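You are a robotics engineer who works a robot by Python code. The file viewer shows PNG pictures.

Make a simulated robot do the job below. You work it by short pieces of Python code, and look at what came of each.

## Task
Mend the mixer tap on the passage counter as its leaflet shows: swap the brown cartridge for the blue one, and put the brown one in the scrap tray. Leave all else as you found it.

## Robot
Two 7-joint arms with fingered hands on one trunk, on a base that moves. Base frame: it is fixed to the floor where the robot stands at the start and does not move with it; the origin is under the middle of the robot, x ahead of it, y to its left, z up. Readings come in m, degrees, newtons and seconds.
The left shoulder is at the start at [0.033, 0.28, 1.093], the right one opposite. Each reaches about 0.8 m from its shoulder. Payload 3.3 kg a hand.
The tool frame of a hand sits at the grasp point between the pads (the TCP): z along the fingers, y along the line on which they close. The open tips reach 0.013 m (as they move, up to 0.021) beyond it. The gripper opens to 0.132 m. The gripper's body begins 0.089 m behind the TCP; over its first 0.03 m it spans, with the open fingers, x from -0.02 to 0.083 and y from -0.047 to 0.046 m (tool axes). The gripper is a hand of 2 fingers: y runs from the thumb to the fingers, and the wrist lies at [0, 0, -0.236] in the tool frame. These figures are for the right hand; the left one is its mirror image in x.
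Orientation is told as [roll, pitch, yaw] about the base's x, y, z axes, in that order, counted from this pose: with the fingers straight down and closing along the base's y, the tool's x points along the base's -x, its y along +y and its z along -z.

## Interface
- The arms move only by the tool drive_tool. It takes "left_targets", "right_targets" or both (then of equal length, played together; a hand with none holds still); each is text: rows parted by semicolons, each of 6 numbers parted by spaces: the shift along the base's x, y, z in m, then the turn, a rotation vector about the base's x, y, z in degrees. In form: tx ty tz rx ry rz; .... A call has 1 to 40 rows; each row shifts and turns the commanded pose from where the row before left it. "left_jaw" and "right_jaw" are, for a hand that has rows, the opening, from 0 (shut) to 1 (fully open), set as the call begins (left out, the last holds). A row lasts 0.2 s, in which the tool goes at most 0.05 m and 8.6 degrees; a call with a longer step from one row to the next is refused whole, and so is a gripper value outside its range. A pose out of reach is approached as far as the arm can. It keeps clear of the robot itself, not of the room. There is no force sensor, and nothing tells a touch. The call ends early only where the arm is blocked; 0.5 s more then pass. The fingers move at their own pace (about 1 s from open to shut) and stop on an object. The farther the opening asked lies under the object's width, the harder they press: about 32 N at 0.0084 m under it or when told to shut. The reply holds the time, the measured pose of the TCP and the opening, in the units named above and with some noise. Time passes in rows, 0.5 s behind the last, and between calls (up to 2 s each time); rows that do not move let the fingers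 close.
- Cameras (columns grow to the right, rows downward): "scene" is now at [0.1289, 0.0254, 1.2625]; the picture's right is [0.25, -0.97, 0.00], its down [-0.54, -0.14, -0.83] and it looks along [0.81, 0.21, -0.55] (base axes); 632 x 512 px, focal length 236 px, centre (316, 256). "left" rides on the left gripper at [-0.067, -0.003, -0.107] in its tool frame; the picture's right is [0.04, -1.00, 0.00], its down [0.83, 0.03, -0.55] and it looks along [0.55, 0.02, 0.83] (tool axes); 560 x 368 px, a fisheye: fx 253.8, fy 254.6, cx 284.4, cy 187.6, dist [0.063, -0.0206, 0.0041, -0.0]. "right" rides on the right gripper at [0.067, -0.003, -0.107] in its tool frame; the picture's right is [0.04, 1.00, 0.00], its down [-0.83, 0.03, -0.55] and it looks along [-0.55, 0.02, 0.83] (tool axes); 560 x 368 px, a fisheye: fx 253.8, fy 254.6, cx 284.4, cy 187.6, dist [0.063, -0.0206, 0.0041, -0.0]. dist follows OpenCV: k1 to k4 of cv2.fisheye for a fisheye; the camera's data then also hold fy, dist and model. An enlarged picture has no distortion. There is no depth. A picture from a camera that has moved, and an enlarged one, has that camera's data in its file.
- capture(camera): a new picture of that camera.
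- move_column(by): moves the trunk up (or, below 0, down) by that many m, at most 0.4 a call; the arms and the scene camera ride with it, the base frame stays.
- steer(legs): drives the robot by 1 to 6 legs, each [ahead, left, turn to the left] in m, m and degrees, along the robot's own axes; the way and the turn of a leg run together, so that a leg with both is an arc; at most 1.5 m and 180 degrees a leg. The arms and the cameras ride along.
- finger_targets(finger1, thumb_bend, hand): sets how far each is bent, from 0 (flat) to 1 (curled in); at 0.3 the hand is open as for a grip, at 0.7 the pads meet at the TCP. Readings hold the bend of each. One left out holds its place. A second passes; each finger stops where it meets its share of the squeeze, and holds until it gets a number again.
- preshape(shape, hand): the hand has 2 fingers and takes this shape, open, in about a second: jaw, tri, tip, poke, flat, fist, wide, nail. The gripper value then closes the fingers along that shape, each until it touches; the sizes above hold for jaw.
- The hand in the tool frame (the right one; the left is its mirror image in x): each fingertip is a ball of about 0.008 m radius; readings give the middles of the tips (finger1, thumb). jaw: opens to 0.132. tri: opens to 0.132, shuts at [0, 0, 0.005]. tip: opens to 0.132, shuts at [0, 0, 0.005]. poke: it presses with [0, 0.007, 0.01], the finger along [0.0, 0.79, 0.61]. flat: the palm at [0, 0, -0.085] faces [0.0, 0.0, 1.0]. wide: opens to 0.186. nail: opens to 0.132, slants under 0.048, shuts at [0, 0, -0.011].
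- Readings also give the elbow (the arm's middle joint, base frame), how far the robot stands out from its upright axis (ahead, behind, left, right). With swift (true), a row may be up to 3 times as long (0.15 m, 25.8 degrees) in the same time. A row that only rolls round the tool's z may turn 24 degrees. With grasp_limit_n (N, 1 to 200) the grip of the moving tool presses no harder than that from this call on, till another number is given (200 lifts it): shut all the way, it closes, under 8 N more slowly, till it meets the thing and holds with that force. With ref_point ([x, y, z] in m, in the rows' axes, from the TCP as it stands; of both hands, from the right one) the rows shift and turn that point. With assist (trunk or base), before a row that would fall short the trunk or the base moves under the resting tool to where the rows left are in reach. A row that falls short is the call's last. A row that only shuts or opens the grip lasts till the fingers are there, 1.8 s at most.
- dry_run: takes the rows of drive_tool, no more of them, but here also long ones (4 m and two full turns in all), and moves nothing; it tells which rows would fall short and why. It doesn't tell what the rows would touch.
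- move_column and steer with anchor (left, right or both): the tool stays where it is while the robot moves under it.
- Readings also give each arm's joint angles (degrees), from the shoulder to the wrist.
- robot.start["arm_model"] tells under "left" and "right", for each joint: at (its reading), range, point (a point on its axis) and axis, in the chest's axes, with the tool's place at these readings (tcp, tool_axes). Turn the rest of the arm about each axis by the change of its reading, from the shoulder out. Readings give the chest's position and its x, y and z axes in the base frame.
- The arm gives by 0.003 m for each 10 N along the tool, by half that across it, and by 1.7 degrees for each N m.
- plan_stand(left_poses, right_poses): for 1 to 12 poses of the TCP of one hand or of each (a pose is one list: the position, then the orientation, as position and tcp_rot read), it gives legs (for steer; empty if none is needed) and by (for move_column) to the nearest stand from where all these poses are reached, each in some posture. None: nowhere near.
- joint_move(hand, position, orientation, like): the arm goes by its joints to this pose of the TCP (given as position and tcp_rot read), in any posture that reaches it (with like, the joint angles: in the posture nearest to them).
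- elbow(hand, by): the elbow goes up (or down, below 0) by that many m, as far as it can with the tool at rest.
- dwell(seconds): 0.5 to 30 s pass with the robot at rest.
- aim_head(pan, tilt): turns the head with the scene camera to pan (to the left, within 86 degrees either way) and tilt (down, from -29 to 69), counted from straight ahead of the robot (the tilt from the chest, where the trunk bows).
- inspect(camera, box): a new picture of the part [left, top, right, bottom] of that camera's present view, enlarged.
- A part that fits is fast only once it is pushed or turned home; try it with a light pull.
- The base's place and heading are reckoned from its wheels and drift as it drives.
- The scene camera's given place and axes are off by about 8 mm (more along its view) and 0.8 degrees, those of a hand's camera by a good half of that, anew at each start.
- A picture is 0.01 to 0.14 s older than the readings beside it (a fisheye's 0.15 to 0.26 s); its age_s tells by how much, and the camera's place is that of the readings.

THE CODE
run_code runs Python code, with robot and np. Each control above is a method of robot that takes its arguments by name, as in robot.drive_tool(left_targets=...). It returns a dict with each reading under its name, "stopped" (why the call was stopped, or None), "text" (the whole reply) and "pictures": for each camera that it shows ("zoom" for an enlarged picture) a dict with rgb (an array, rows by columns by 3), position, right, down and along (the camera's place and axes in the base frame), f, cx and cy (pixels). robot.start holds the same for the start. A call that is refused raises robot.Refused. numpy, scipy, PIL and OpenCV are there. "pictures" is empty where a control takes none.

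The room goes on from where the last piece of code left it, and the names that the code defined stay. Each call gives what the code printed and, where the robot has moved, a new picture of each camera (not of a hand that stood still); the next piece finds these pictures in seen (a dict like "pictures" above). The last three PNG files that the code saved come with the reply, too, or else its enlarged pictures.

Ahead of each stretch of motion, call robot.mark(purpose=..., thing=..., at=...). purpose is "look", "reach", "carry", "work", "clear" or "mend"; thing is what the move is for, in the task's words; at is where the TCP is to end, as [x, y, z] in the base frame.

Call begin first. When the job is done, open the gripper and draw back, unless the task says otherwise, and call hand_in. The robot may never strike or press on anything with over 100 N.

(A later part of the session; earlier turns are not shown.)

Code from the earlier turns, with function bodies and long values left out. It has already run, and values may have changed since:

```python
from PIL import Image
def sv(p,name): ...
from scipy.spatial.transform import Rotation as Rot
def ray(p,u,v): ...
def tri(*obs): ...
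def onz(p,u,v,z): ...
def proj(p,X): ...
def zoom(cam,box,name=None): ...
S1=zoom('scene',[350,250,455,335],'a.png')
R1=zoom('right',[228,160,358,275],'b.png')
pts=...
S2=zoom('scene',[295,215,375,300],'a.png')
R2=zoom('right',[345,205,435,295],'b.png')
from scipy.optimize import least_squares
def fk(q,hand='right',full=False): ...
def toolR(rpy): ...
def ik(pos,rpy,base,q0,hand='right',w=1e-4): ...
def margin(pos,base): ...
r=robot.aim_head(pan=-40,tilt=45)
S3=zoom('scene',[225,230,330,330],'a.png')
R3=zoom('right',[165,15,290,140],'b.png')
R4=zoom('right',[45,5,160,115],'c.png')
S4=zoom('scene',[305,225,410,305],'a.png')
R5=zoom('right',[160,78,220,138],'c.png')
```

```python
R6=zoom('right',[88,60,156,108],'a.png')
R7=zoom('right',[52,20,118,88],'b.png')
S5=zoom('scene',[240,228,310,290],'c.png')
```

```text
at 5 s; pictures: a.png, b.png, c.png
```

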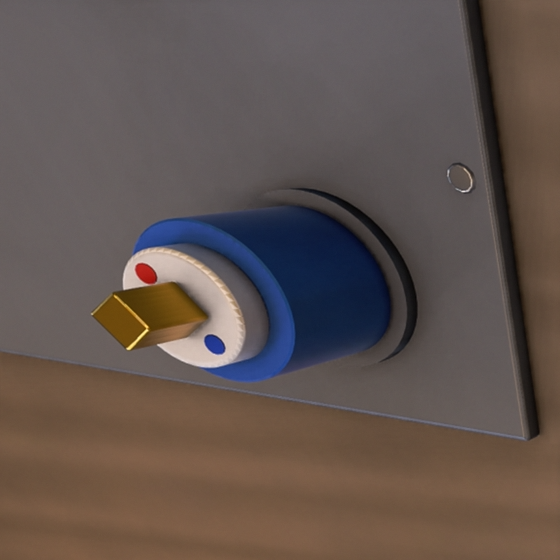

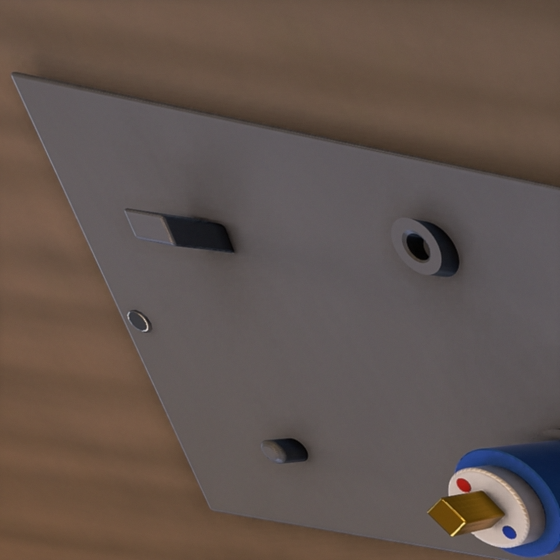

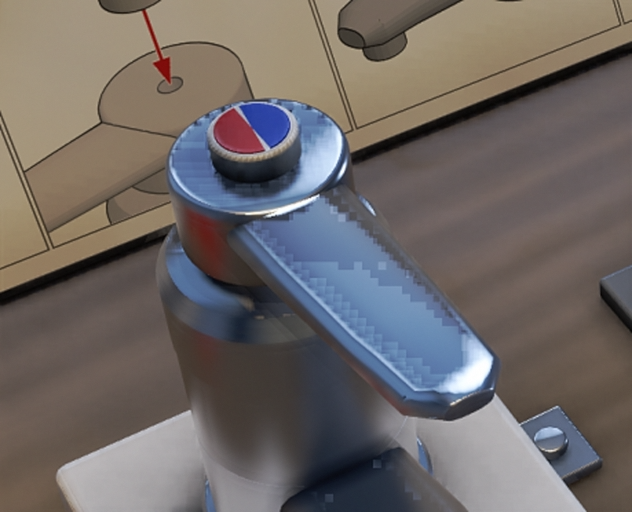

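```python
OBS=[]  # (cam, view, pic, name,u,v)
def add(cam,view,p,**f):
    pp={k:v for k,v in p.items() if k!='rgb'}
    for k,(u,v) in f.items(): OBS.append((cam,view,pp,k,u,v))
add('scene','s0',S1,**{k:a for k,(a,b) in pts.items()}); add('right','r0',R1,**{k:b for k,(a,b) in pts.items()})
add('scene','s0',S2,tsR=(417,409),cap=(296,115)); add('right','r0',R2,tsR=(66,165))
add('scene','s1',S3,tsL=(161,402),tsR=(447,262))
add('scene','s1',S5,cap=(254,128))
add('scene','s1',S4,screwL=(128,330),screwR=(482,154),ring=(346,306),sq=(477,196),peg=(364,124),red=(193,149),blue=(150,140),stem=(174,107),cNL=(217,458),cNR=(605,241),cFR=(393,72),cFL=(26,240))
add('right','r1',R3,tsL=(473,365)); add('right','r1',R5,cap=(271,306))
add('right','r1',R6,screwL=(460,178),red=(146,273),blue=(214,344),stem=(120,321),cFL=(527,438))
add('right','r1',R7,screwR=(138,321),ring=(416,246),sq=(148,226),peg=(270,449),cNR=(12,73),cFR=(211,511))
add('right','r1',R4,cNL=(455,393))
CE={'scene':np.zeros(6),'right':np.zeros(6),'left':np.zeros(6)}
def corr(p,e,ve=None):
    M=np.array([p['right'],p['down'],p['along']],float).T
    U,_,Vt=np.linalg.svd(M); M=U@Vt
    pos=np.array(p['position'])+M@e[:3]; M=M@Rot.from_rotvec(e[3:]).as_matrix()
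    if ve is not None: pos=pos+ve[:3]; M=Rot.from_rotvec(ve[3:]).as_matrix()@M
    q=dict(p); q.update(position=pos,right=M[:,0],down=M[:,1],along=M[:,2]); return q
FE={}
def BA(extra=None,verbose=True):
    names=sorted({o[3] for o in OBS}); views=sorted({o[1] for o in OBS}); cams=['scene','right']
    X0=[]
    for n in names:
        if n in FE: X0.append(FE[n]); continue
        ob=[(o[2],o[4],o[5]) for o in OBS if o[3]==n]
        X0.append(tri(*ob)[0] if len(ob)>1 else onz(*ob[0],0.85))
    nv=len(views)
    def unpack(x):
        ce={c:x[6*i:6*i+6] for i,c in enumerate(cams)}; od=x[12:15]
        ve={v:x[15+6*i:21+6*i] for i,v in enumerate(views)}
        F={n:x[15+6*nv+3*i:18+6*nv+3*i] for i,n in enumerate(names)}
        return ce,od,ve,F
    def f(x,show=False):
        ce,od,ve,F=unpack(x); res=[]; cache={}
        Ro=Rot.from_euler('z',od[2]).as_matrix()
        for cam,view,p,n,u,v in OBS:
            if id(p) not in cache: cache[id(p)]=corr(p,ce[cam],ve[view])
            q=cache[id(p)]; X=F[n]
            if view in('s0','r0'): X=Ro@X+[od[0],od[1],0]
            e=(proj(q,X)-[u,v]); sg=max(1.2,p['f']/1100)
            if show and np.abs(e).max()>2.5*sg: print('  out',view,n,e.round(1))
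            res+=list(e/sg)
        res+=list(ce['scene']/np.r_[.005,.005,.008,[np.radians(.5)]*3])+list(ce['right']/np.r_[.003,.003,.004,[np.radians(.3)]*3])
        res+=list(od/[.01,.01,np.radians(1)])
        for v in views: res+=list(ve[v]/np.r_[[.0004]*3,[np.radians(.08)]*3])
        zs=np.array([F[k][2] for k in('cNL','cNR','cFR','cFL')]); res+=list((zs-zs.mean())/.0003)
        res+=[(F['screwL'][2]-F['screwR'][2])/.0002,(F['tsL'][2]-F['tsR'][2])/.0002,(F['red'][2]-F['blue'][2])/.0002]
        if extra: res+=list(extra(F,ce))
        return np.array(res)
    x0=np.r_[CE['scene'],CE['right'],np.zeros(3+6*nv),np.ravel(X0)]
    s=least_squares(f,x0,x_scale=0.001,loss='soft_l1',f_scale=2.0)
    ce,od,ve,F=unpack(s.x); CE.update(ce); FE.update(F)
    C=np.linalg.inv(s.jac.T@s.jac); sd=np.sqrt(np.diag(C)); sce,_,_,sF=unpack(sd)
    if verbose:
        f(s.x,True); print('cost',s.cost,len(s.fun),'odo',od)
        for c in cams: print(c,(ce[c][:3]*1000).round(1),np.degrees(ce[c][3:]).round(2),'+-',(sce[c][:3]*1000).round(1),np.degrees(sce[c][3:]).round(2))
        for n in names: print(n,F[n],(sF[n]*1000).round(1))
    return ve
ve=BA()
```

```text
cost 12.11131950847635 154 odo [0.0015 0.0003 0.0017]
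scene [ 1.5 -0.1 -5.9] [0.78 0.12 0.11] +- [2.2 2.7 2.6] [0.17 0.23 0.18]
right [1.7 0.4 1. ] [ 0.08 -0.03  0.01] +- [2.1 2.5 3.6] [0.15 0.17 0.21]
blue [ 0.6763 -0.0335  0.8831] [3.9 4.  5.2]
cFL [0.709  0.0022 0.8265] [4.2 3.7 5.7]
cFR [ 0.6833 -0.1975  0.8265] [4.3 5.7 5.7]
cNL [0.58   0.0192 0.8264] [3.  3.4 5.7]
cNR [ 0.554  -0.1799  0.8266] [3.3 5.3 5.7]
cap [0.6798 0.1183 0.9733] [3.7 2.7 4.5]
peg [ 0.6586 -0.1483  0.8378] [4.  5.1 5.6]
red [ 0.6618 -0.0426  0.8831] [3.8 4.1 5.2]
ring [ 0.594  -0.0636  0.8355] [3.3 4.2 5.6]
screwL [0.644  0.0041 0.8281] [3.6 3.6 5.7]
screwR [ 0.6192 -0.1822  0.8281] [3.7 5.4 5.7]
sq [ 0.5932 -0.1396  0.8483] [3.4 5.  5.5]
stem [ 0.669  -0.0379  0.9013] [3.8 4.  5. ]
tsL [0.6887 0.1863 0.8248] [3.8 2.3 5.8]
tsR [0.6717 0.0514 0.8248] [3.8 3.2 5.8]
at 5 s; pictures: none, as the robot has not moved
```

```python
from PIL import ImageDraw
last=r
def C(p,cam): return corr(p,CE[cam])
def tool(r,h='right'): return np.array(r[h+'_position']),toolR(r[h+'_tcp_rot'])
def ball(dr,p,X,rad,col):
    d=X-p['position']; d/=np.linalg.norm(d); a=np.cross(d,[0,0,1.]);a/=np.linalg.norm(a);b=np.cross(d,a)
    dr.line([tuple(proj(p,X+rad*(a*np.cos(t)+b*np.sin(t)))) for t in np.linspace(0,2*np.pi,40)],fill=col)
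def circ(dr,p,X,rad,col,R=np.eye(3)):
    dr.line([tuple(proj(p,np.array(X)+rad*(R[:,0]*np.cos(t)+R[:,1]*np.sin(t)))) for t in np.linspace(0,2*np.pi,60)],fill=col)
def tipsim(p,cam,r,gain=1.0):
    im=Image.fromarray(np.clip(p['rgb']*gain,0,255).astype(np.uint8)); dr=ImageDraw.Draw(im); t,A=tool(r)
    for f in r['right_fingertips']: ball(dr,C(p,cam),t+A@np.array(f),0.008,(255,255,0))
    return im
a=zoom('right',[95,145,170,220]); b=zoom('right',[372,155,447,230])
im=Image.new('RGB',(1120,560)); im.paste(tipsim(a,'right',last,1.8),(0,0)); im.paste(tipsim(b,'right',last,1.8),(560,0)); im.save('a.png')
a=zoom('scene',[100,180,175,245]); b=zoom('scene',[212,145,287,210])
im=Image.new('RGB',(1264,512)); im.paste(tipsim(a,'scene',last,1.8),(0,0)); im.paste(tipsim(b,'scene',last,1.8),(632,0)); im.save('b.png')
```

```text
at 5 s; pictures: a.png, b.png
```

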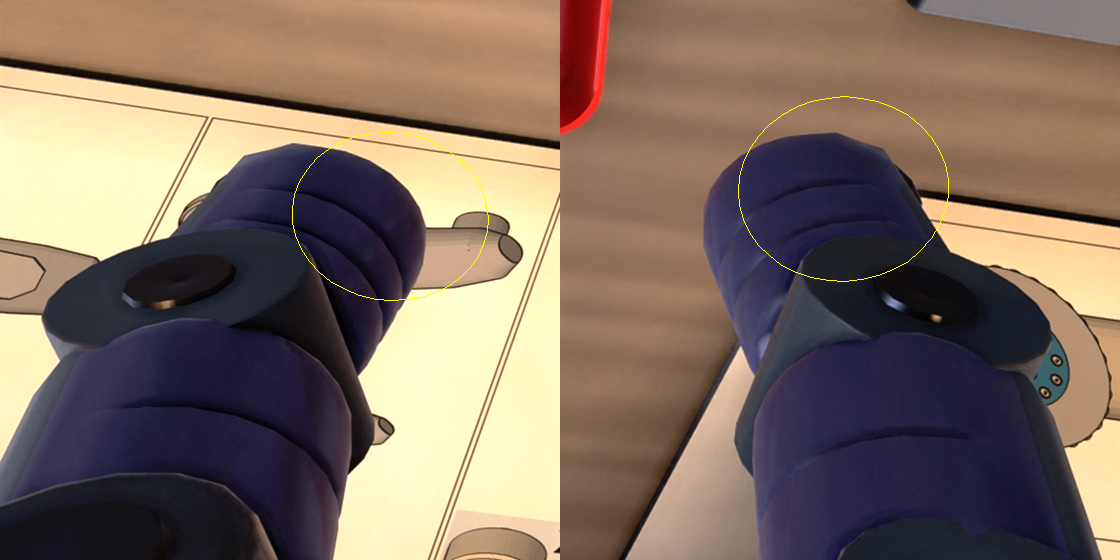

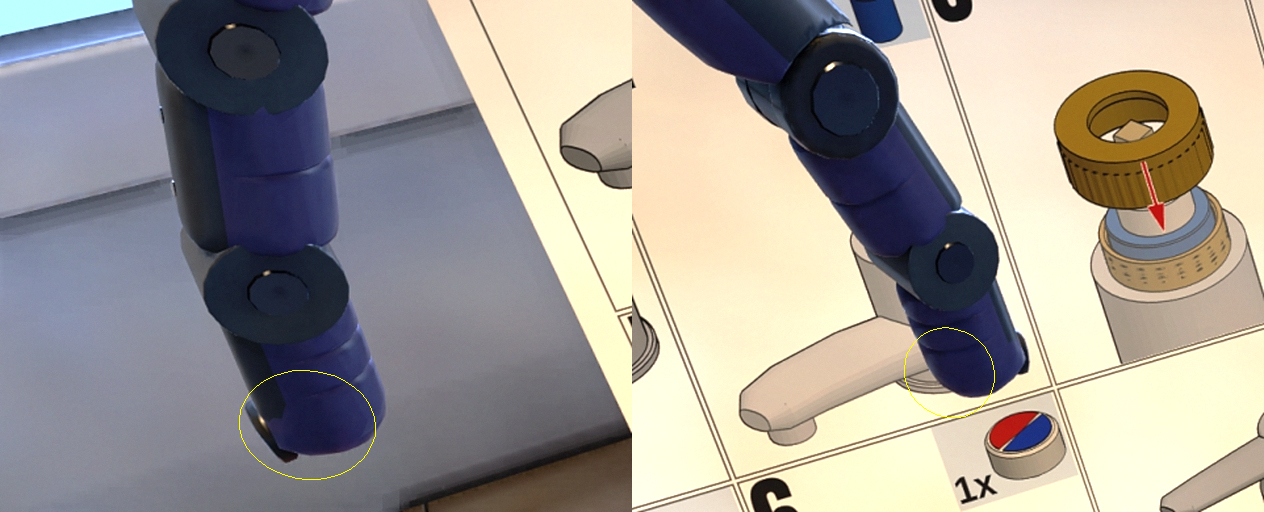

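```python
CMD={'p':np.array(last['right_position']),'R':Rot.from_euler('xyz',last['right_tcp_rot'],degrees=True)}
LOG=[]
def rows_txt(rows): return '; '.join(' '.join('%.5f'%x for x in r) for r in rows)
def show(r):
    print('t',r['time'],'stop',r['stopped'],'pos',r['right_position'],'rot',r['right_tcp_rot'],'w',r['right_width'],'q',r['right_joint angles'],'| meas-cmd',((np.array(r['right_position'])-CMD['p'])*1000).round(1))
def send(rows,jaw=None,quiet=False,**kw):
    global last
    a=dict(right_targets=rows_txt(rows),**kw)
    if jaw is not None: a['right_jaw']=float(jaw)
    r=robot.drive_tool(**a); last=r; LOG.append({k:v for k,v in r.items() if k!='pictures'})
    for x in rows:
        CMD['p']=CMD['p']+np.array(x[:3]); CMD['R']=Rot.from_rotvec(x[3:],degrees=True)*CMD['R']
    if not quiet or r['stopped']: show(r)
    if r['stopped']: print(r['text'])
    return r
def plan(way,yaw=None,rpy=None,v=0.035,w=7.5,rnd=0.02,rot_span=(0,1),nmin=1):
    W=[CMD['p']]+[np.array(x,float) for x in way]
    P=[W[0]]
    for i in range(1,len(W)-1):
        a,b,c=W[i-1],W[i],W[i+1]; la=np.linalg.norm(b-a); lc=np.linalg.norm(c-b); k=min(rnd,la*.5,lc*.5)
        p0=b+(a-b)/la*k; p2=b+(c-b)/lc*k
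        P+=[(1-t)**2*p0+2*t*(1-t)*b+t*t*p2 for t in np.linspace(0,1,9)]
    P.append(W[-1]); P=np.array(P); s=np.r_[0,np.cumsum(np.linalg.norm(np.diff(P,axis=0),axis=1)+1e-9)]
    if yaw is not None: rpy=[0,0,yaw]
    rv=np.zeros(3) if rpy is None else (Rot.from_euler('xyz',rpy,degrees=True)*CMD['R'].inv()).as_rotvec(degrees=True)
    n=nmin
    while True:
        t=np.linspace(0,1,n+1); u=0.35*t+0.65*(3*t**2-2*t**3)
        Q=np.array([np.interp(u*s[-1],s,P[:,k]) for k in range(3)]).T
        ur=np.clip((u-rot_span[0])/(rot_span[1]-rot_span[0]),0,1)
        if np.linalg.norm(np.diff(Q,axis=0),axis=1).max()<=v and np.diff(ur).max()*np.linalg.norm(rv)<=w: break
        n+=1
    return [np.r_[Q[i+1]-Q[i],rv*(ur[i+1]-ur[i])] for i in range(n)]
def go(way,jaw=None,kw={},quiet=False,**k): return send(plan(way,**k),jaw,quiet,**kw)
def mark(pu,th,at): robot.mark(purpose=pu,thing=th,at=[round(float(x),4) for x in at])
YAW=-7.3
tg=[0.680,0.118,1.02]
mark('reach','cap',tg)
r=go([tg],yaw=YAW,jaw=0.32,v=0.025)
print(r['text'])
for i in range(3):
    c=robot.capture(camera='right'); print(c['text'], c['pictures']['right']['position'])
```

```text
t 7.0 stop None pos [0.6793, 0.1176, 1.0205] rot [-0.1, 0.0, -7.1] w 0.0423 q [147.3, 15.0, -121.5, 93.1, -74.2, 50.3, 77.5] | meas-cmd [-0.7 -0.4  0.5]
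time: 7.0
left_position: [0.6128, 0.5612, 1.0766]
left_tcp_rot: [0.1, 0.2, -0.1]
left_width: 0.1319
left_shape: jaw
left_bend: [0.3, 0.3]
left_fingertips: [[0.0, 0.0735, 0.0045], [-0.0009, -0.0754, 0.0051]]
left_joint angles: [161.8, 26.2, -121.6, 104.5, -83.6, 57.6, -116.1]
left_elbow: [0.4365, 0.6952, 1.3385]
right_position: [0.6793, 0.1176, 1.0205]
right_tcp_rot: [-0.1, 0.0, -7.1]
right_width: 0.0423
right_shape: jaw
right_bend: [0.58, 0.57]
right_fingertips: [[0.0002, 0.0291, 0.0045], [-0.0001, -0.0293, 0.0038]]
right_joint angles: [147.3, 15.0, -121.5, 93.1, -74.2, 50.3, 77.5]
right_elbow: [0.5024, -0.0237, 1.3159]
right joints allow a turn about the tool's z of: [90.0, -260.0]
trunk travel left (down, up): [-0.375, 0.386]
robot x, y, heading: [0.2892, 0.3094, -0.2]
stands out: [0.438, 0.306, 0.457, 0.401]
chest position: [0.3054, 0.3091, 1.0934]
chest axes: [[0.9978, -0.0025, -0.0665], [0.0024, 1.0, -0.0003], [0.0665, 0.0001, 0.9978]]
head pan, tilt: [-39.9, 45.1]
taken [0.6133 0.1227 1.1277]
taken [0.6133 0.1227 1.1277]
taken [0.6133 0.1227 1.1277]
at 7 s; pictures: scene, right
```

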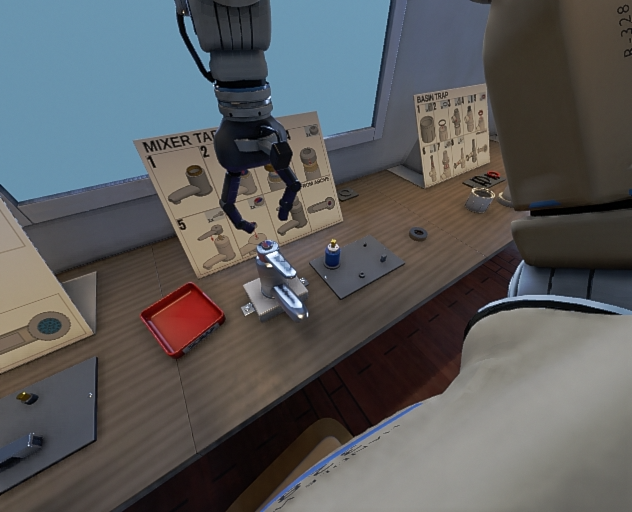

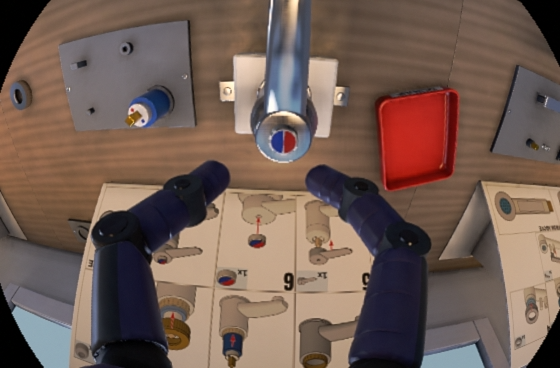

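```python
R8=zoom('right',[215,70,355,210]); tipsim(R8,'right',last,1.3).save('a.png')
S6=zoom('scene',[215,190,315,275]); tipsim(S6,'scene',last,1.5).save('b.png')
R9=zoom('right',[110,30,200,135],'c.png')
```

```text
at 7 s; pictures: a.png, b.png, c.png
```

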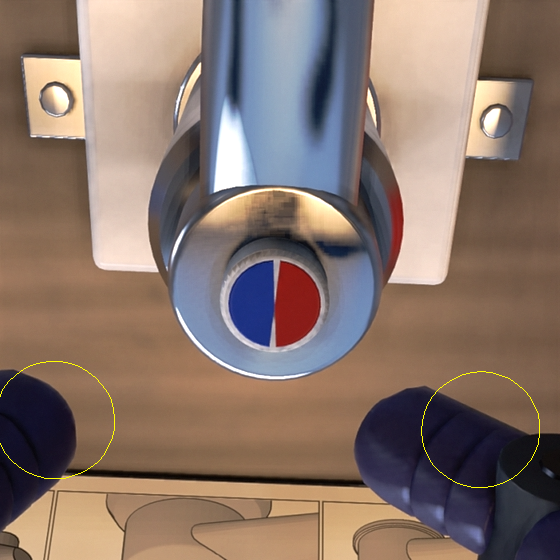

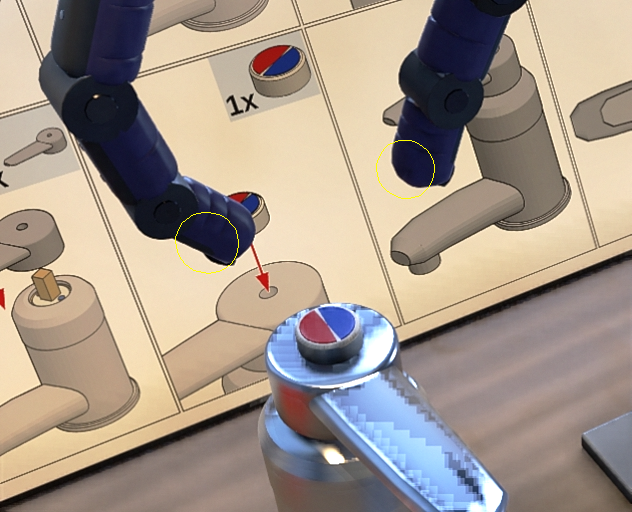

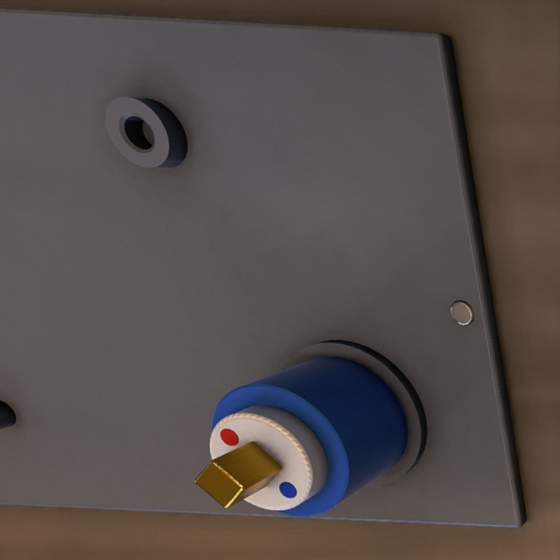

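```python
def gain(p,g,name): Image.fromarray(np.clip(255*(p['rgb']/255.)**(1/g),0,255).astype(np.uint8)).save(name)
F1=zoom('right',[85,150,235,260]); F2=zoom('right',[295,150,445,270])
im=Image.new('RGB',(1120,560)); 
for i,p in enumerate((F1,F2)): im.paste(Image.fromarray(np.clip(255*(p['rgb']/255.)**0.55,0,255).astype(np.uint8)),(560*i,0))
im.save('a.png'); gain(S6,1.8,'b.png')
R10=zoom('right',[55,35,120,135],'c.png')
```

```text
at 7 s; pictures: a.png, b.png, c.png
```

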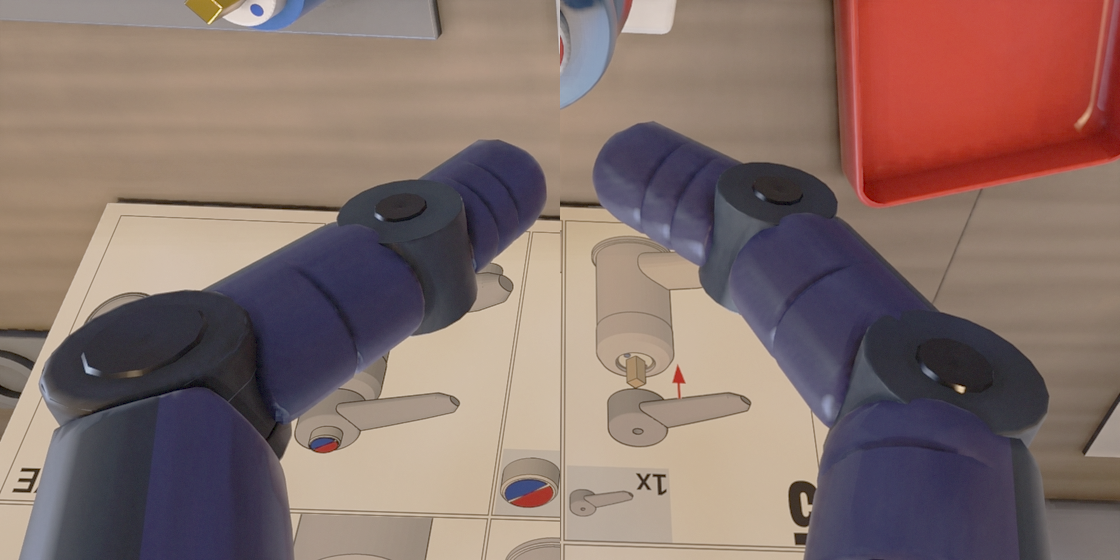

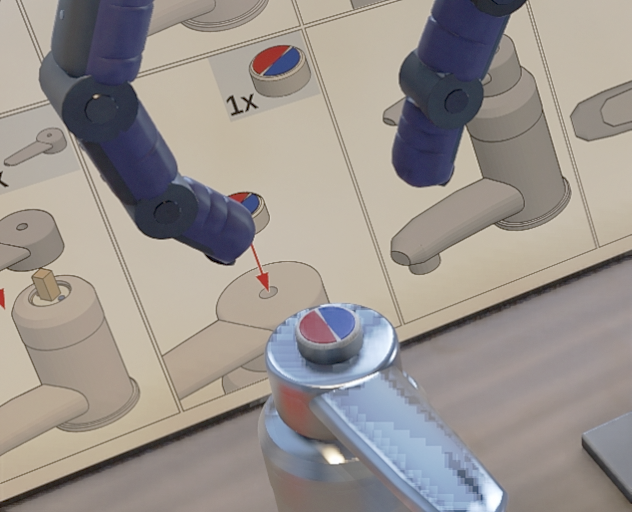

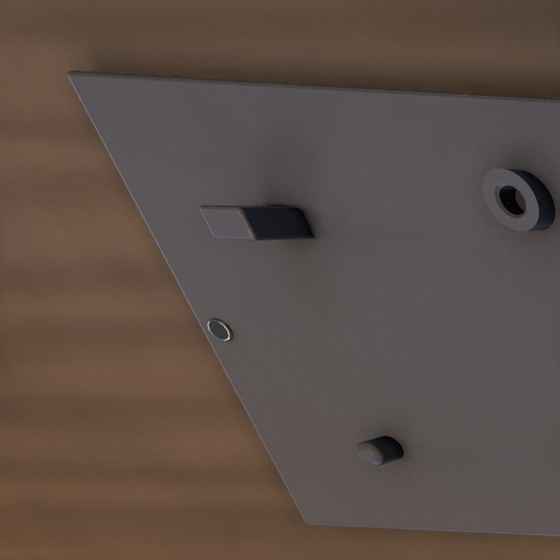

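```python
add('right','r2',R8,cap=(275,303),tsR=(56,99),tsL=(497,121))
add('right','r2',R9,ring=(137,132),screwL=(461,313),red=(229,437),blue=(288,490),stem=(219,484),cNL=(442,34),cFL=(520,527))
add('right','r2',R10,cNR=(69,72),sq=(226,222),screwR=(219,329),peg=(368,452),cFR=(306,524))
add('right','r2',F1,tipT2=(500,185),dT2=(400,206)); add('right','r2',F2,tipF2=(85,173),dF2=(217,188),pF2=(394,362))
add('scene','s2',S6,tipF2=(224,230),tipT2=(422,157),dF2=(166,213),dT2=(457,102),pF2=(100,107),cap=(329,325))
t,A=tool(last); TIE={'tipF2':t+A@last['right_fingertips'][0],'tipT2':t+A@last['right_fingertips'][1]}
def extra(F,ce): return np.concatenate([(F[k]-v)/0.001 for k,v in TIE.items()])
ve=BA(extra); print(TIE)
for k,v in ve.items(): print(k,(v[:3]*1000).round(1),np.degrees(v[3:]).round(2))
```

```text
out s2 tipF2 [ 3.3 -0. ]
cost 37.26592796505787 224 odo [-0.0044 -0.0021  0.0011]
scene [-1.5  2.5 -5.2] [ 0.88 -0.02 -0.06] +- [1.7 1.5 1.7] [0.16 0.21 0.14]
right [ 7.  -1.3 -0.7] [ 0.12  0.17 -0.18] +- [0.9 0.9 1.2] [0.14 0.14 0.16]
blue [ 0.6739 -0.0251  0.8876] [1.2 1.3 1.5]
cFL [0.706  0.0103 0.832 ] [1.3 1.2 1.7]
cFR [ 0.6813 -0.1865  0.832 ] [1.6 1.9 1.7]
cNL [0.5787 0.0266 0.8319] [1.1 1.1 1.7]
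cNR [ 0.5539 -0.1697  0.832 ] [1.4 1.7 1.7]
cap [0.6768 0.1245 0.9758] [1.  0.9 1.2]
dF2 [0.6771 0.1608 1.032 ] [1.  0.9 1.1]
dT2 [0.6664 0.0804 1.0368] [1.1 1.1 1.3]
pF2 [0.6764 0.1698 1.0672] [1.  0.9 1.1]
peg [ 0.6569 -0.1382  0.8429] [1.4 1.7 1.7]
red [ 0.6596 -0.0342  0.8876] [1.2 1.3 1.5]
ring [ 0.5928 -0.0551  0.8409] [1.2 1.4 1.7]
screwL [0.6418 0.0119 0.8335] [1.1 1.2 1.7]
screwR [ 0.6181 -0.1717  0.8335] [1.5 1.8 1.7]
sq [ 0.5924 -0.1299  0.8535] [1.3 1.6 1.6]
stem [ 0.6666 -0.0294  0.9056] [1.2 1.3 1.5]
tipF2 [0.6837 0.1445 1.0151] [0.8 0.9 0.9]
tipT2 [0.675  0.0889 1.0175] [0.8 0.9 0.9]
tsL [0.6847 0.1917 0.8309] [1.1 1.  1.7]
tsR [0.668  0.0588 0.8309] [1.2 1.1 1.7]
{'tipF2': array([0.6827, 0.1465, 1.0159]), 'tipT2': array([0.6758, 0.0885, 1.0168])}
r0 [-0.1 -0.   0. ] [-0.02  0.01 -0.01]
r1 [-0.1 -0.2 -0. ] [-0.04 -0.   -0.  ]
r2 [0.1 0.4 0. ] [ 0.06 -0.01  0.03]
s0 [0.1 0.1 0.1] [ 0.03 -0.04  0.03]
s1 [-0.1  0.1  0.2] [-0.02  0.   -0.01]
s2 [-0.  -0.1 -0.2] [ 0.02  0.04 -0.01]
at 7 s; pictures: none, as the robot has not moved
```

```python
def over(p,cam,circs,name=None,g=1.2,ve=None,pts=(),lines=()):
    q=corr(p,CE[cam],ve); im=Image.fromarray(np.clip(255*(p['rgb']/255.)**(1/g),0,255).astype(np.uint8)); dr=ImageDraw.Draw(im)
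    cols=[(255,255,0),(0,255,0),(255,0,255),(0,255,255),(255,128,0),(255,255,255)]
    for i,c in enumerate(circs): circ(dr,q,c[:3],c[3],cols[i%6])
    for X in pts:
        u,v=proj(q,X); dr.line([(u-4,v),(u+4,v)],fill=(0,255,0)); dr.line([(u,v-4),(u,v+4)],fill=(0,255,0))
    for Ls in lines: dr.line([tuple(proj(q,X)) for X in Ls],fill=(255,255,0))
    if name: im.save(name)
    return im
cx,cy,cz=FE['cap']
cs=[(cx,cy,cz,0.0095),(cx,cy,cz-0.0075,0.0095),(cx,cy,cz-0.0075,0.019),(cx,cy,cz-0.029,0.019),(cx,cy,cz-0.04,0.0245)]
S7=zoom('scene',[243,232,303,282]); over(S7,'scene',cs,'a.png',ve=ve['s2'])
R11=zoom('right',[245,95,325,175]); over(R11,'right',cs,'b.png',ve=ve['r2'])
L2=zoom('left',[505,40,560,140],'c.png')
```

```text
at 7 s; pictures: a.png, b.png, c.png
```

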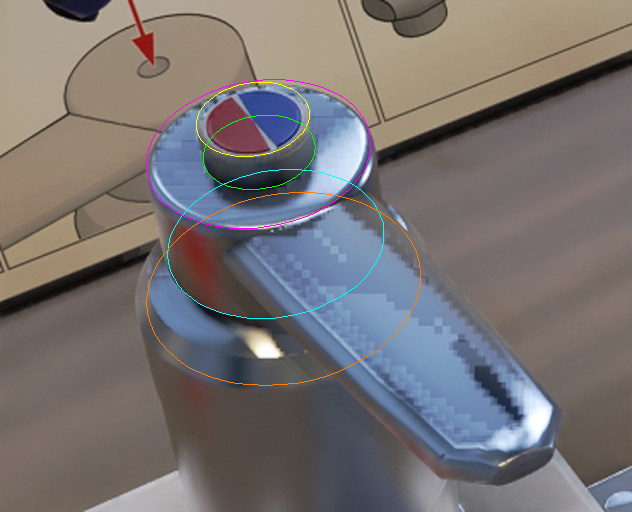

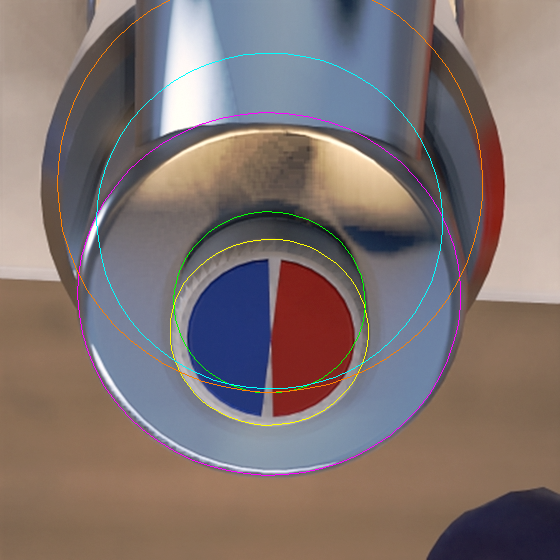

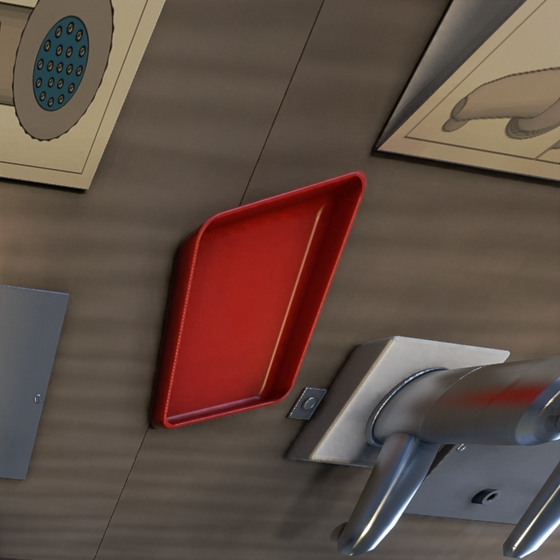

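```python
TAP=np.array([0.6768,0.1246])
tg=np.r_[TAP,0.9818]+[0.0004,0.0003,-0.0003]
mark('reach','cap',tg)
r=go([[tg[0],tg[1],0.995],tg],jaw=0.215,v=0.012)
print(r['right_fingertips'],r['right_bend'])
R12=zoom('right',[225,125,325,225]); tipsim(R12,'right',last,1.5).save('a.png')
S8=zoom('scene',[235,212,305,272]); tipsim(S8,'scene',last,1.5).save('b.png')
L2=zoom('left',[525,30,560,110],'c.png')
```

```text
t 8.3 stop None pos [0.6764, 0.1257, 0.9798] rot [-0.1, 0.0, -7.1] w 0.0291 q [141.9, 17.2, -118.5, 99.2, -71.3, 43.1, 84.5] | meas-cmd [-0.8  0.8 -1.7]
[[0.0004, 0.0217, 0.005], [0.0, -0.0235, 0.0042]] [0.62, 0.61]
at 8 s; pictures: scene, right, a.png, b.png, c.png
```

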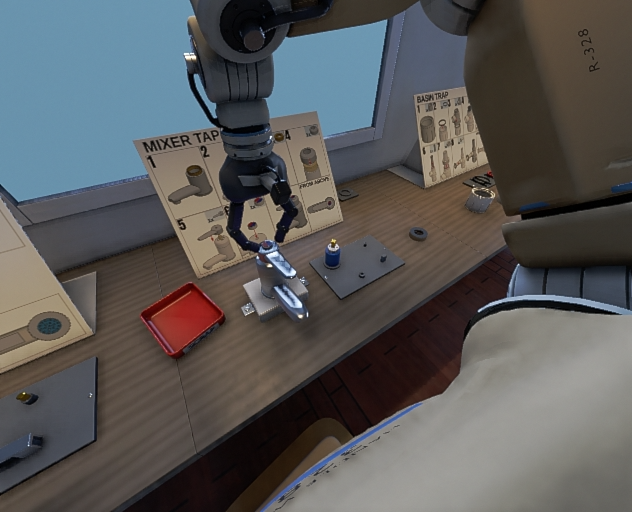

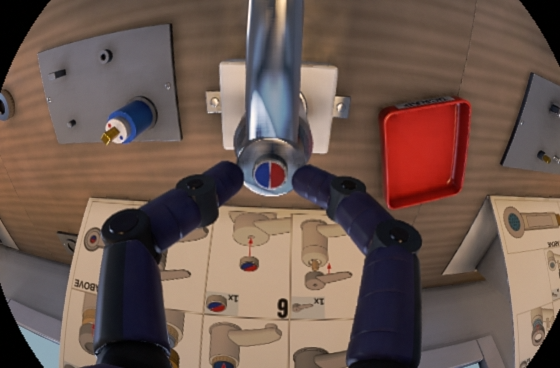

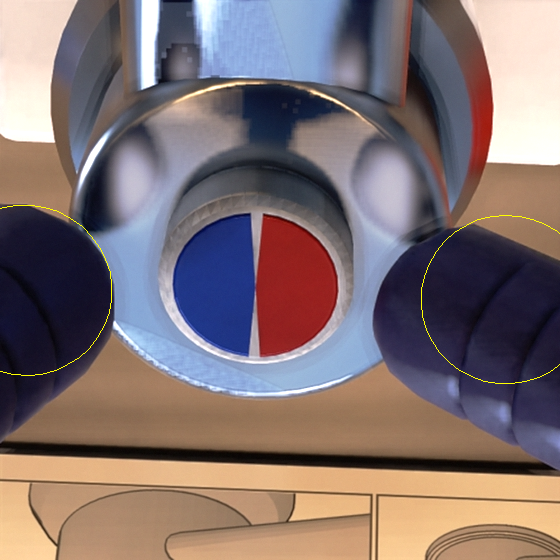

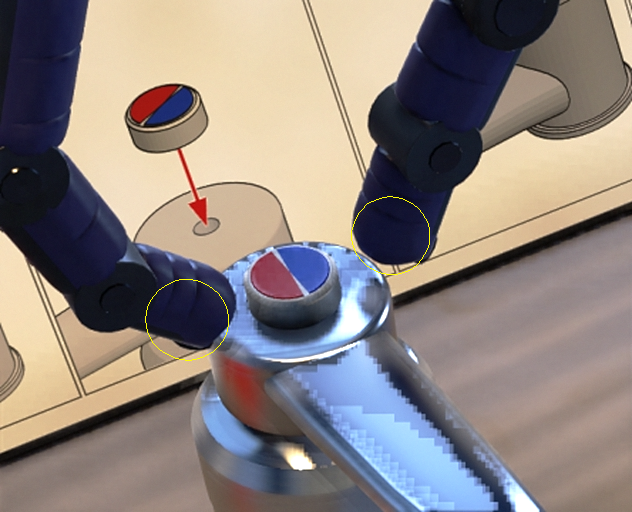

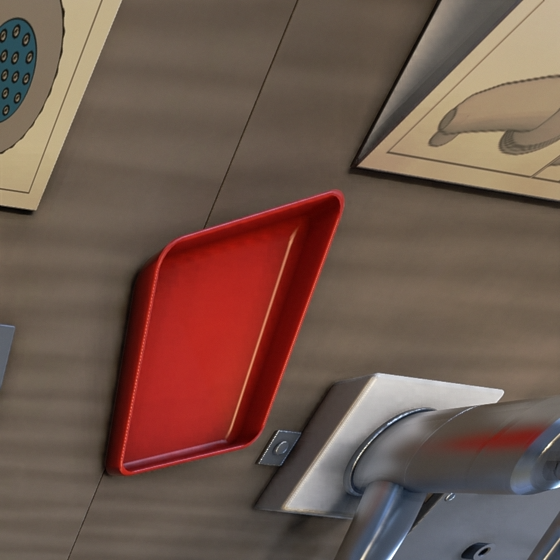

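```python
R13=zoom('right',[195,55,360,200],'a.png'); R14=zoom('right',[85,15,190,155],'b.png')
for p in (R13,R14):
    q=C(p,'right'); print({k:proj(q,FE[k]).round(1) for k in ('cap','tsL','tsR','ring','screwL','red','blue','stem','cNL','cFL')})
print(last['text'])
```

```text
{'cap': array([266.3, 460. ]), 'tsL': array([491. , 236.6]), 'tsR': array([ 80.5, 217.9]), 'ring': array([-416.7,  -25.6]), 'screwL': array([-93.2, 145. ]), 'red': array([-329.3,  270.5]), 'blue': array([-269.2,  319.7]), 'stem': array([-345.7,  319.9]), 'cNL': array([-123.7, -120.5]), 'cFL': array([-29.5, 340.4])}
{'cap': array([747.5, 624.4]), 'tsL': array([936.1, 436.8]), 'tsR': array([591.5, 421.1]), 'ring': array([174. , 216.6]), 'screwL': array([445.6, 359.9]), 'red': array([247.4, 465.2]), 'blue': array([297.8, 506.5]), 'stem': array([233.6, 506.7]), 'cNL': array([420. , 136.9]), 'cFL': array([499.1, 523.9])}
time: 8.3
left_position: [0.613, 0.5611, 1.0766]
left_tcp_rot: [0.1, 0.2, -0.1]
left_width: 0.1319
left_shape: jaw
left_bend: [0.3, 0.3]
left_fingertips: [[0.0, 0.0735, 0.0045], [-0.0009, -0.0754, 0.0051]]
left_joint angles: [161.8, 26.2, -121.6, 104.5, -83.6, 57.6, -116.1]
left_elbow: [0.4365, 0.6952, 1.3385]
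right_position: [0.6764, 0.1257, 0.9798]
right_tcp_rot: [-0.1, 0.0, -7.1]
right_width: 0.0291
right_shape: jaw
right_bend: [0.62, 0.61]
right_fingertips: [[0.0004, 0.0217, 0.005], [0.0, -0.0235, 0.0042]]
right_joint angles: [141.9, 17.2, -118.5, 99.2, -71.3, 43.1, 84.5]
right_elbow: [0.5197, -0.0345, 1.2955]
right joints allow a turn about the tool's z of: [90.0, -270.0]
trunk travel left (down, up): [-0.375, 0.386]
robot x, y, heading: [0.2892, 0.3095, -0.2]
stands out: [0.434, 0.306, 0.457, 0.409]
chest position: [0.3056, 0.309, 1.0934]
chest axes: [[0.9978, -0.0025, -0.0666], [0.0024, 1.0, -0.0002], [0.0666, 0.0001, 0.9978]]
head pan, tilt: [-39.9, 45.1]
at 8 s; pictures: a.png, b.png
```

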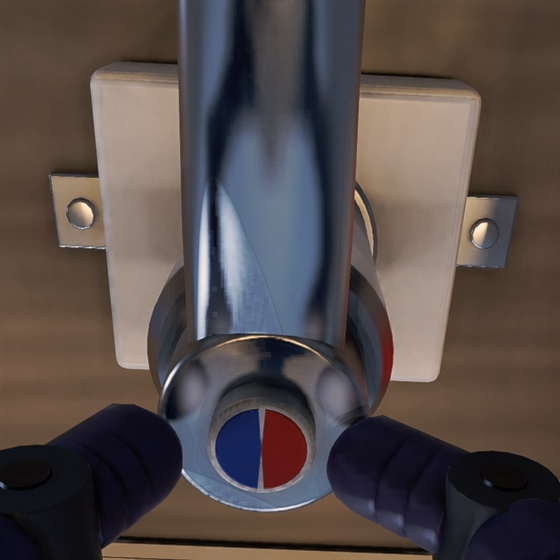

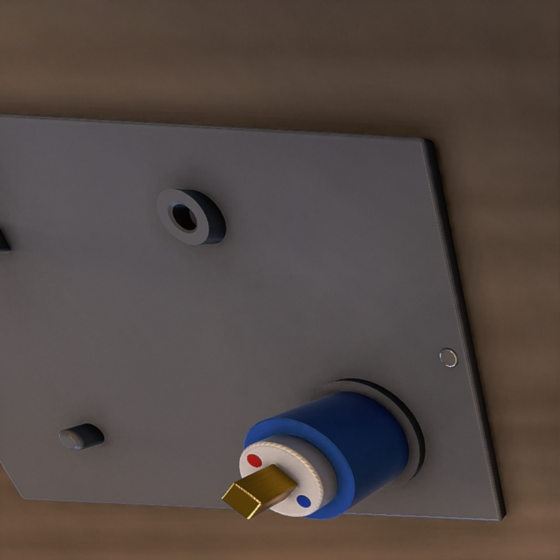

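```python
c=robot.capture(camera='right')
print({k:v for k,v in c.items() if k!='pictures'})
for p in (last['pictures']['right'],R12,R13,c['pictures']['right'],seen['right']): print(p['position'],p['along'],p['age_s'])
add('right','r3',R13,cap=(261,448),tsL=(484,233),tsR=(80,213))
add('right','r3',R14,ring=(184,217),screwL=(448,357),red=(254,460),blue=(303,501),stem=(241,500),cNL=(423,139),cFL=(501,519),peg=(69,438),cFR=(22,498))
add('scene','s3',S8,cap=(290,271))
ve=BA(extra)
for k,v in ve.items(): print(k,(v[:3]*1000).round(1),np.degrees(v[3:]).round(2))
```

```text
{'stopped': None, 'text': 'taken', 'taken': ''}
Traceback (most recent call last):
  File "code22", line 4, in <module>
    for p in (last['pictures']['right'],R12,R13,c['pictures']['right'],seen['right']): print(p['position'],p['along'],p['age_s'])
              ~~~~~~~~~~~~~~~~^^^^^^^^^
KeyError: 'right'
at 8 s; pictures: none, as the robot has not moved
```

```python
print(last['pictures'].keys())
for p in (R12,R13,c['pictures']['right'],seen['right']): print(p['position'],p['along'],p['age_s'])
add('right','r3',R13,cap=(261,448),tsL=(484,233),tsR=(80,213))
add('right','r3',R14,ring=(184,217),screwL=(448,357),red=(254,460),blue=(303,501),stem=(241,500),cNL=(423,139),cFL=(501,519),peg=(69,438),cFR=(22,498))
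add('scene','s3',S8,cap=(290,271))
ve=BA(extra)
for k,v in ve.items(): print(k,(v[:3]*1000).round(1),np.degrees(v[3:]).round(2))
```

```text
dict_keys([])
[0.6106 0.1294 1.0872] [ 0.5485 -0.0476 -0.8348] 0.22
[0.6106 0.1294 1.0872] [ 0.5485 -0.0476 -0.8348] 0.22
[0.6106 0.1294 1.0872] [ 0.5485 -0.0476 -0.8348] 0.22
[0.6106 0.1294 1.0872] [ 0.5485 -0.0476 -0.8348] 0.22
  out s2 tipF2 [ 3.4 -0.3]
cost 59.41885457173297 262 odo [-0.0025 -0.0011  0.0017]
scene [-1.5  2.6 -6.2] [ 0.88  0.01 -0.06] +- [1.7 1.5 1.7] [0.16 0.2  0.14]
right [ 7.3 -0.8 -1.1] [ 0.08  0.11 -0.2 ] +- [0.9 0.9 1.2] [0.13 0.14 0.16]
blue [ 0.6745 -0.0266  0.8862] [1.2 1.3 1.5]
cFL [0.7069 0.0091 0.8301] [1.3 1.2 1.7]
cFR [ 0.6818 -0.189   0.8302] [1.6 1.9 1.7]
cNL [0.5789 0.0254 0.83  ] [1.  1.1 1.7]
cNR [ 0.5537 -0.172   0.8302] [1.4 1.7 1.7]
cap [0.6775 0.1241 0.975 ] [1.  0.9 1.2]
dF2 [0.6776 0.1607 1.0317] [1.  0.9 1.2]
dT2 [0.6668 0.08   1.0366] [1.1 1.1 1.3]
pF2 [0.6769 0.1697 1.0671] [1.  0.9 1.1]
peg [ 0.6575 -0.1404  0.8411] [1.4 1.7 1.7]
red [ 0.6601 -0.0357  0.8862] [1.2 1.3 1.5]
ring [ 0.5931 -0.0567  0.8389] [1.2 1.3 1.7]
screwL [0.6423 0.0107 0.8317] [1.1 1.1 1.7]
screwR [ 0.6184 -0.1741  0.8317] [1.4 1.8 1.7]
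sq [ 0.5924 -0.132   0.8518] [1.3 1.6 1.6]
stem [ 0.6672 -0.0309  0.9042] [1.2 1.3 1.5]
tipF2 [0.6841 0.1442 1.0149] [0.9 0.9 0.9]
tipT2 [0.6752 0.0886 1.0176] [0.8 0.9 0.9]
tsL [0.6856 0.1914 0.8291] [1.1 1.  1.7]
tsR [0.6685 0.0578 0.8291] [1.1 1.1 1.7]
r0 [-0.1 -0.2 -0.1] [-0.05  0.04 -0.04]
r1 [-0.  -0.2 -0.2] [ 0.    0.   -0.01]
r2 [ 0.1 -0.  -0.6] [ 0.09 -0.01  0.02]
r3 [0.  0.6 3.2] [-0.04 -0.02  0.05]
s0 [0.1 0.2 0.1] [ 0.05 -0.06  0.07]
s1 [-0.1  0.1  0.2] [-0.02  0.01 -0.03]
s2 [-0.  -0.1 -0.2] [ 0.01  0.03 -0.02]
s3 [-0.1 -0.  -0.1] [ 0.    0.02 -0.01]
at 8 s; pictures: none, as the robot has not moved
```

```python
r=robot.dwell(seconds=0.5); last=r; show(r); print(r['right_fingertips'])
R13=zoom('right',[195,55,360,200],'a.png')
q=C(R13,'right'); print(R13['position'],{k:proj(q,FE[k]).round(1) for k in ('cap','tsL','tsR')})
R12=zoom('right',[225,125,325,225]); tipsim(R12,'right',last,1.5).save('b.png')
S8=zoom('scene',[235,212,305,272]); tipsim(S8,'scene',last,1.5).save('c.png')
```

```text
t 8.8 stop None pos [0.6762, 0.1257, 0.9802] rot [-0.1, 0.0, -7.1] w 0.029 q [142.0, 17.3, -118.5, 99.2, -71.3, 43.1, 84.5] | meas-cmd [-1.   0.8 -1.3]
[[0.0004, 0.0217, 0.005], [0.0, -0.0235, 0.0042]]
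[0.6103 0.1294 1.0875] {'cap': array([263.9, 457.9]), 'tsL': array([488.3, 236.3]), 'tsR': array([ 79.8, 217.1])}
at 9 s; pictures: scene, a.png, b.png, c.png
```

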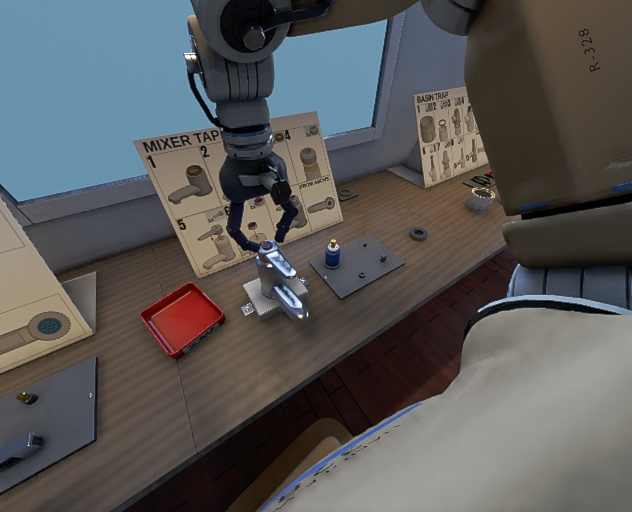

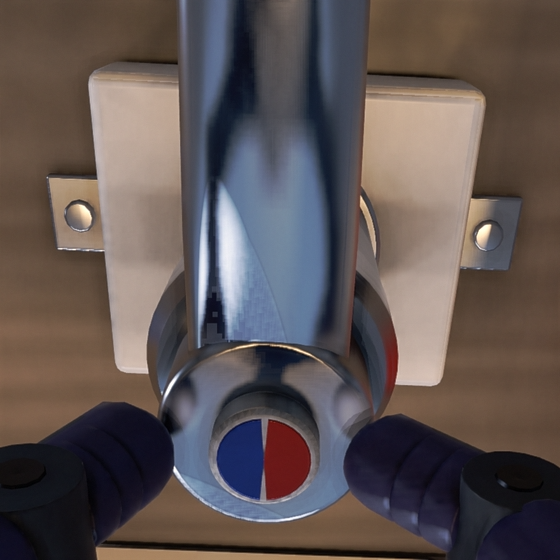

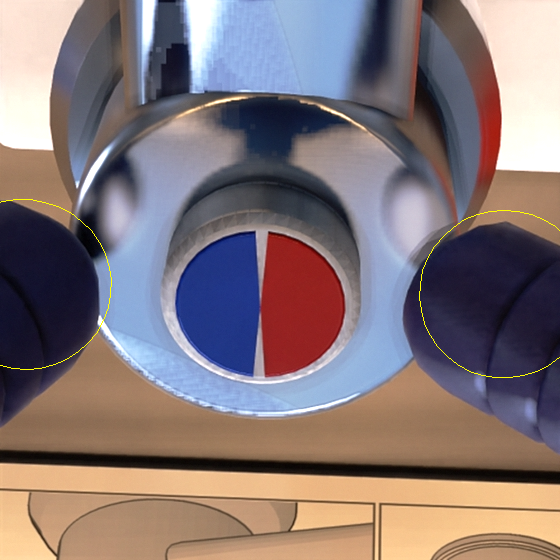

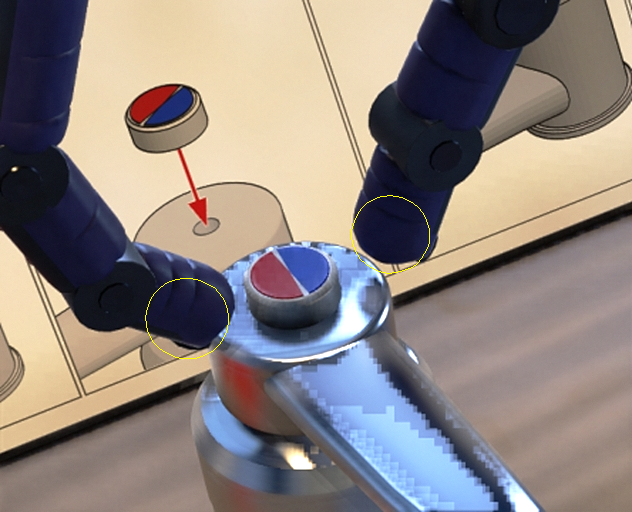

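```python
OBS[:]=[o for o in OBS if o[1]!='r3']
add('right','r3',R13,cap=(264,459),tsL=(488,235),tsR=(79,215))
Z=[np.zeros(6)]
mark('reach','cap',CMD['p']+[0.0007,0.0003,0.0002])
r=send([np.r_[0.0007,0.0003,0.0002,0,0,0]]+Z*4,jaw=0.0,grasp_limit_n=20)
print(r['right_fingertips'],r['right_bend'])
R12=zoom('right',[225,125,325,225]); tipsim(R12,'right',last,1.5).save('b.png')
S8=zoom('scene',[235,212,305,272]); tipsim(S8,'scene',last,1.5).save('c.png')
```

```text
t 10.9 stop None pos [0.6758, 0.1262, 0.9831] rot [-0.1, 0.0, -7.1] w 0.0087 q [142.1, 16.9, -118.6, 98.5, -71.5, 43.6, 84.0] | meas-cmd [-2.1  1.   1.4]
[[-0.0002, 0.0115, 0.004], [-0.0003, -0.0088, 0.0027]] [0.69, 0.68]
at 11 s; pictures: scene, right, b.png, c.png
```

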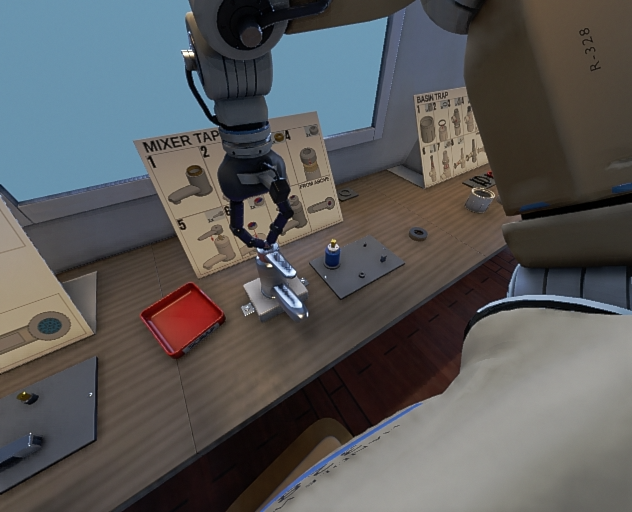

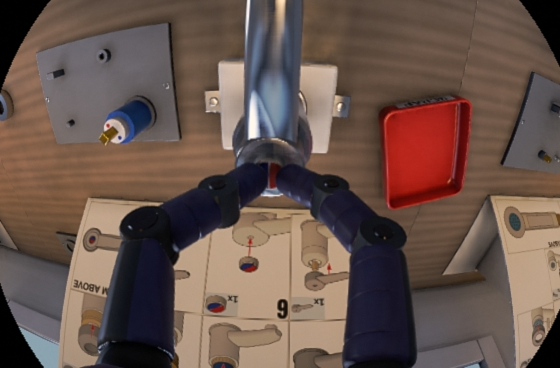

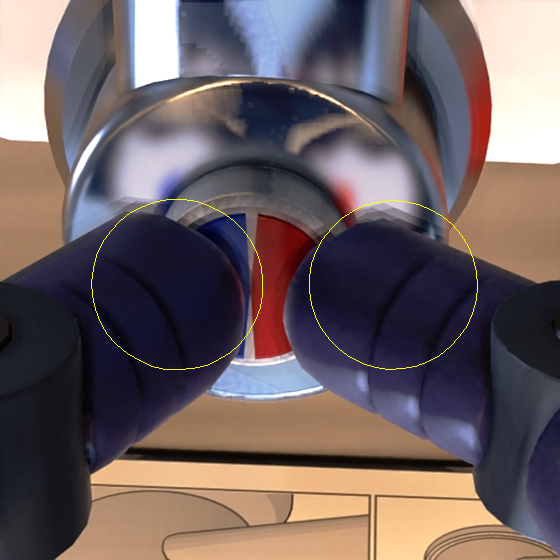

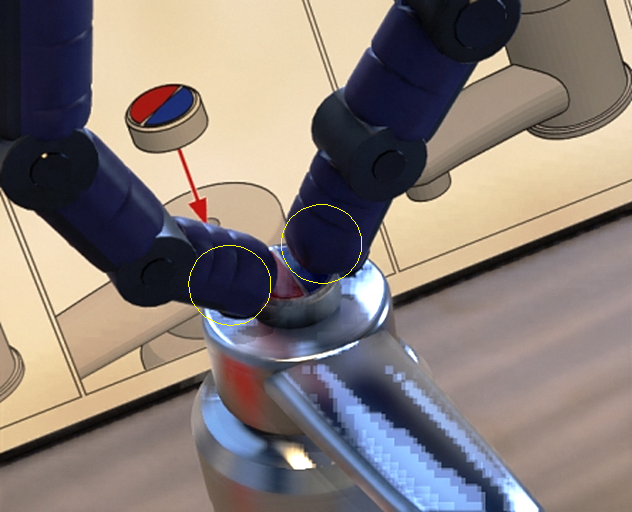

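```python
tg=CMD['p']+[0,0,0.014]
mark('mend','cap',tg)
r=go([tg],jaw=0.22,v=0.01)
r=robot.preshape(shape='nail',hand='right'); last=r; show(r); print(r['right_fingertips'])
r=send(Z*6,jaw=0.225); print(r['right_fingertips'],r['right_bend'])
R12=zoom('right',[200,110,340,250]); tipsim(R12,'right',last,1.5).save('b.png')
S8=zoom('scene',[225,202,305,272]); tipsim(S8,'scene',last,1.5).save('c.png')
```

```text
t 11.8 stop None pos [0.6782, 0.1265, 0.9965] rot [-0.1, 0.0, -7.1] w 0.0286 q [144.6, 15.8, -120.2, 97.1, -70.8, 46.4, 83.0] | meas-cmd [0.3 1.3 0.8]
t 12.7 stop None pos [0.6781, 0.1265, 0.9963] rot [-0.1, 0.0, -7.1] w 0.1259 q [144.6, 15.8, -120.2, 97.2, -70.8, 46.4, 83.1] | meas-cmd [0.2 1.3 0.6]
[[-0.0006, 0.0732, 0.0048], [-0.0003, -0.0737, 0.0048]]
t 15.9 stop None pos [0.6781, 0.1265, 0.9962] rot [-0.1, 0.0, -7.1] w 0.032 q [144.6, 15.8, -120.2, 97.2, -70.8, 46.4, 83.1] | meas-cmd [0.2 1.3 0.5]
[[-0.0001, 0.0233, -0.012], [-0.0001, -0.0242, -0.0104]] [0.66, 0.51]
at 16 s; pictures: scene, right, b.png, c.png
```

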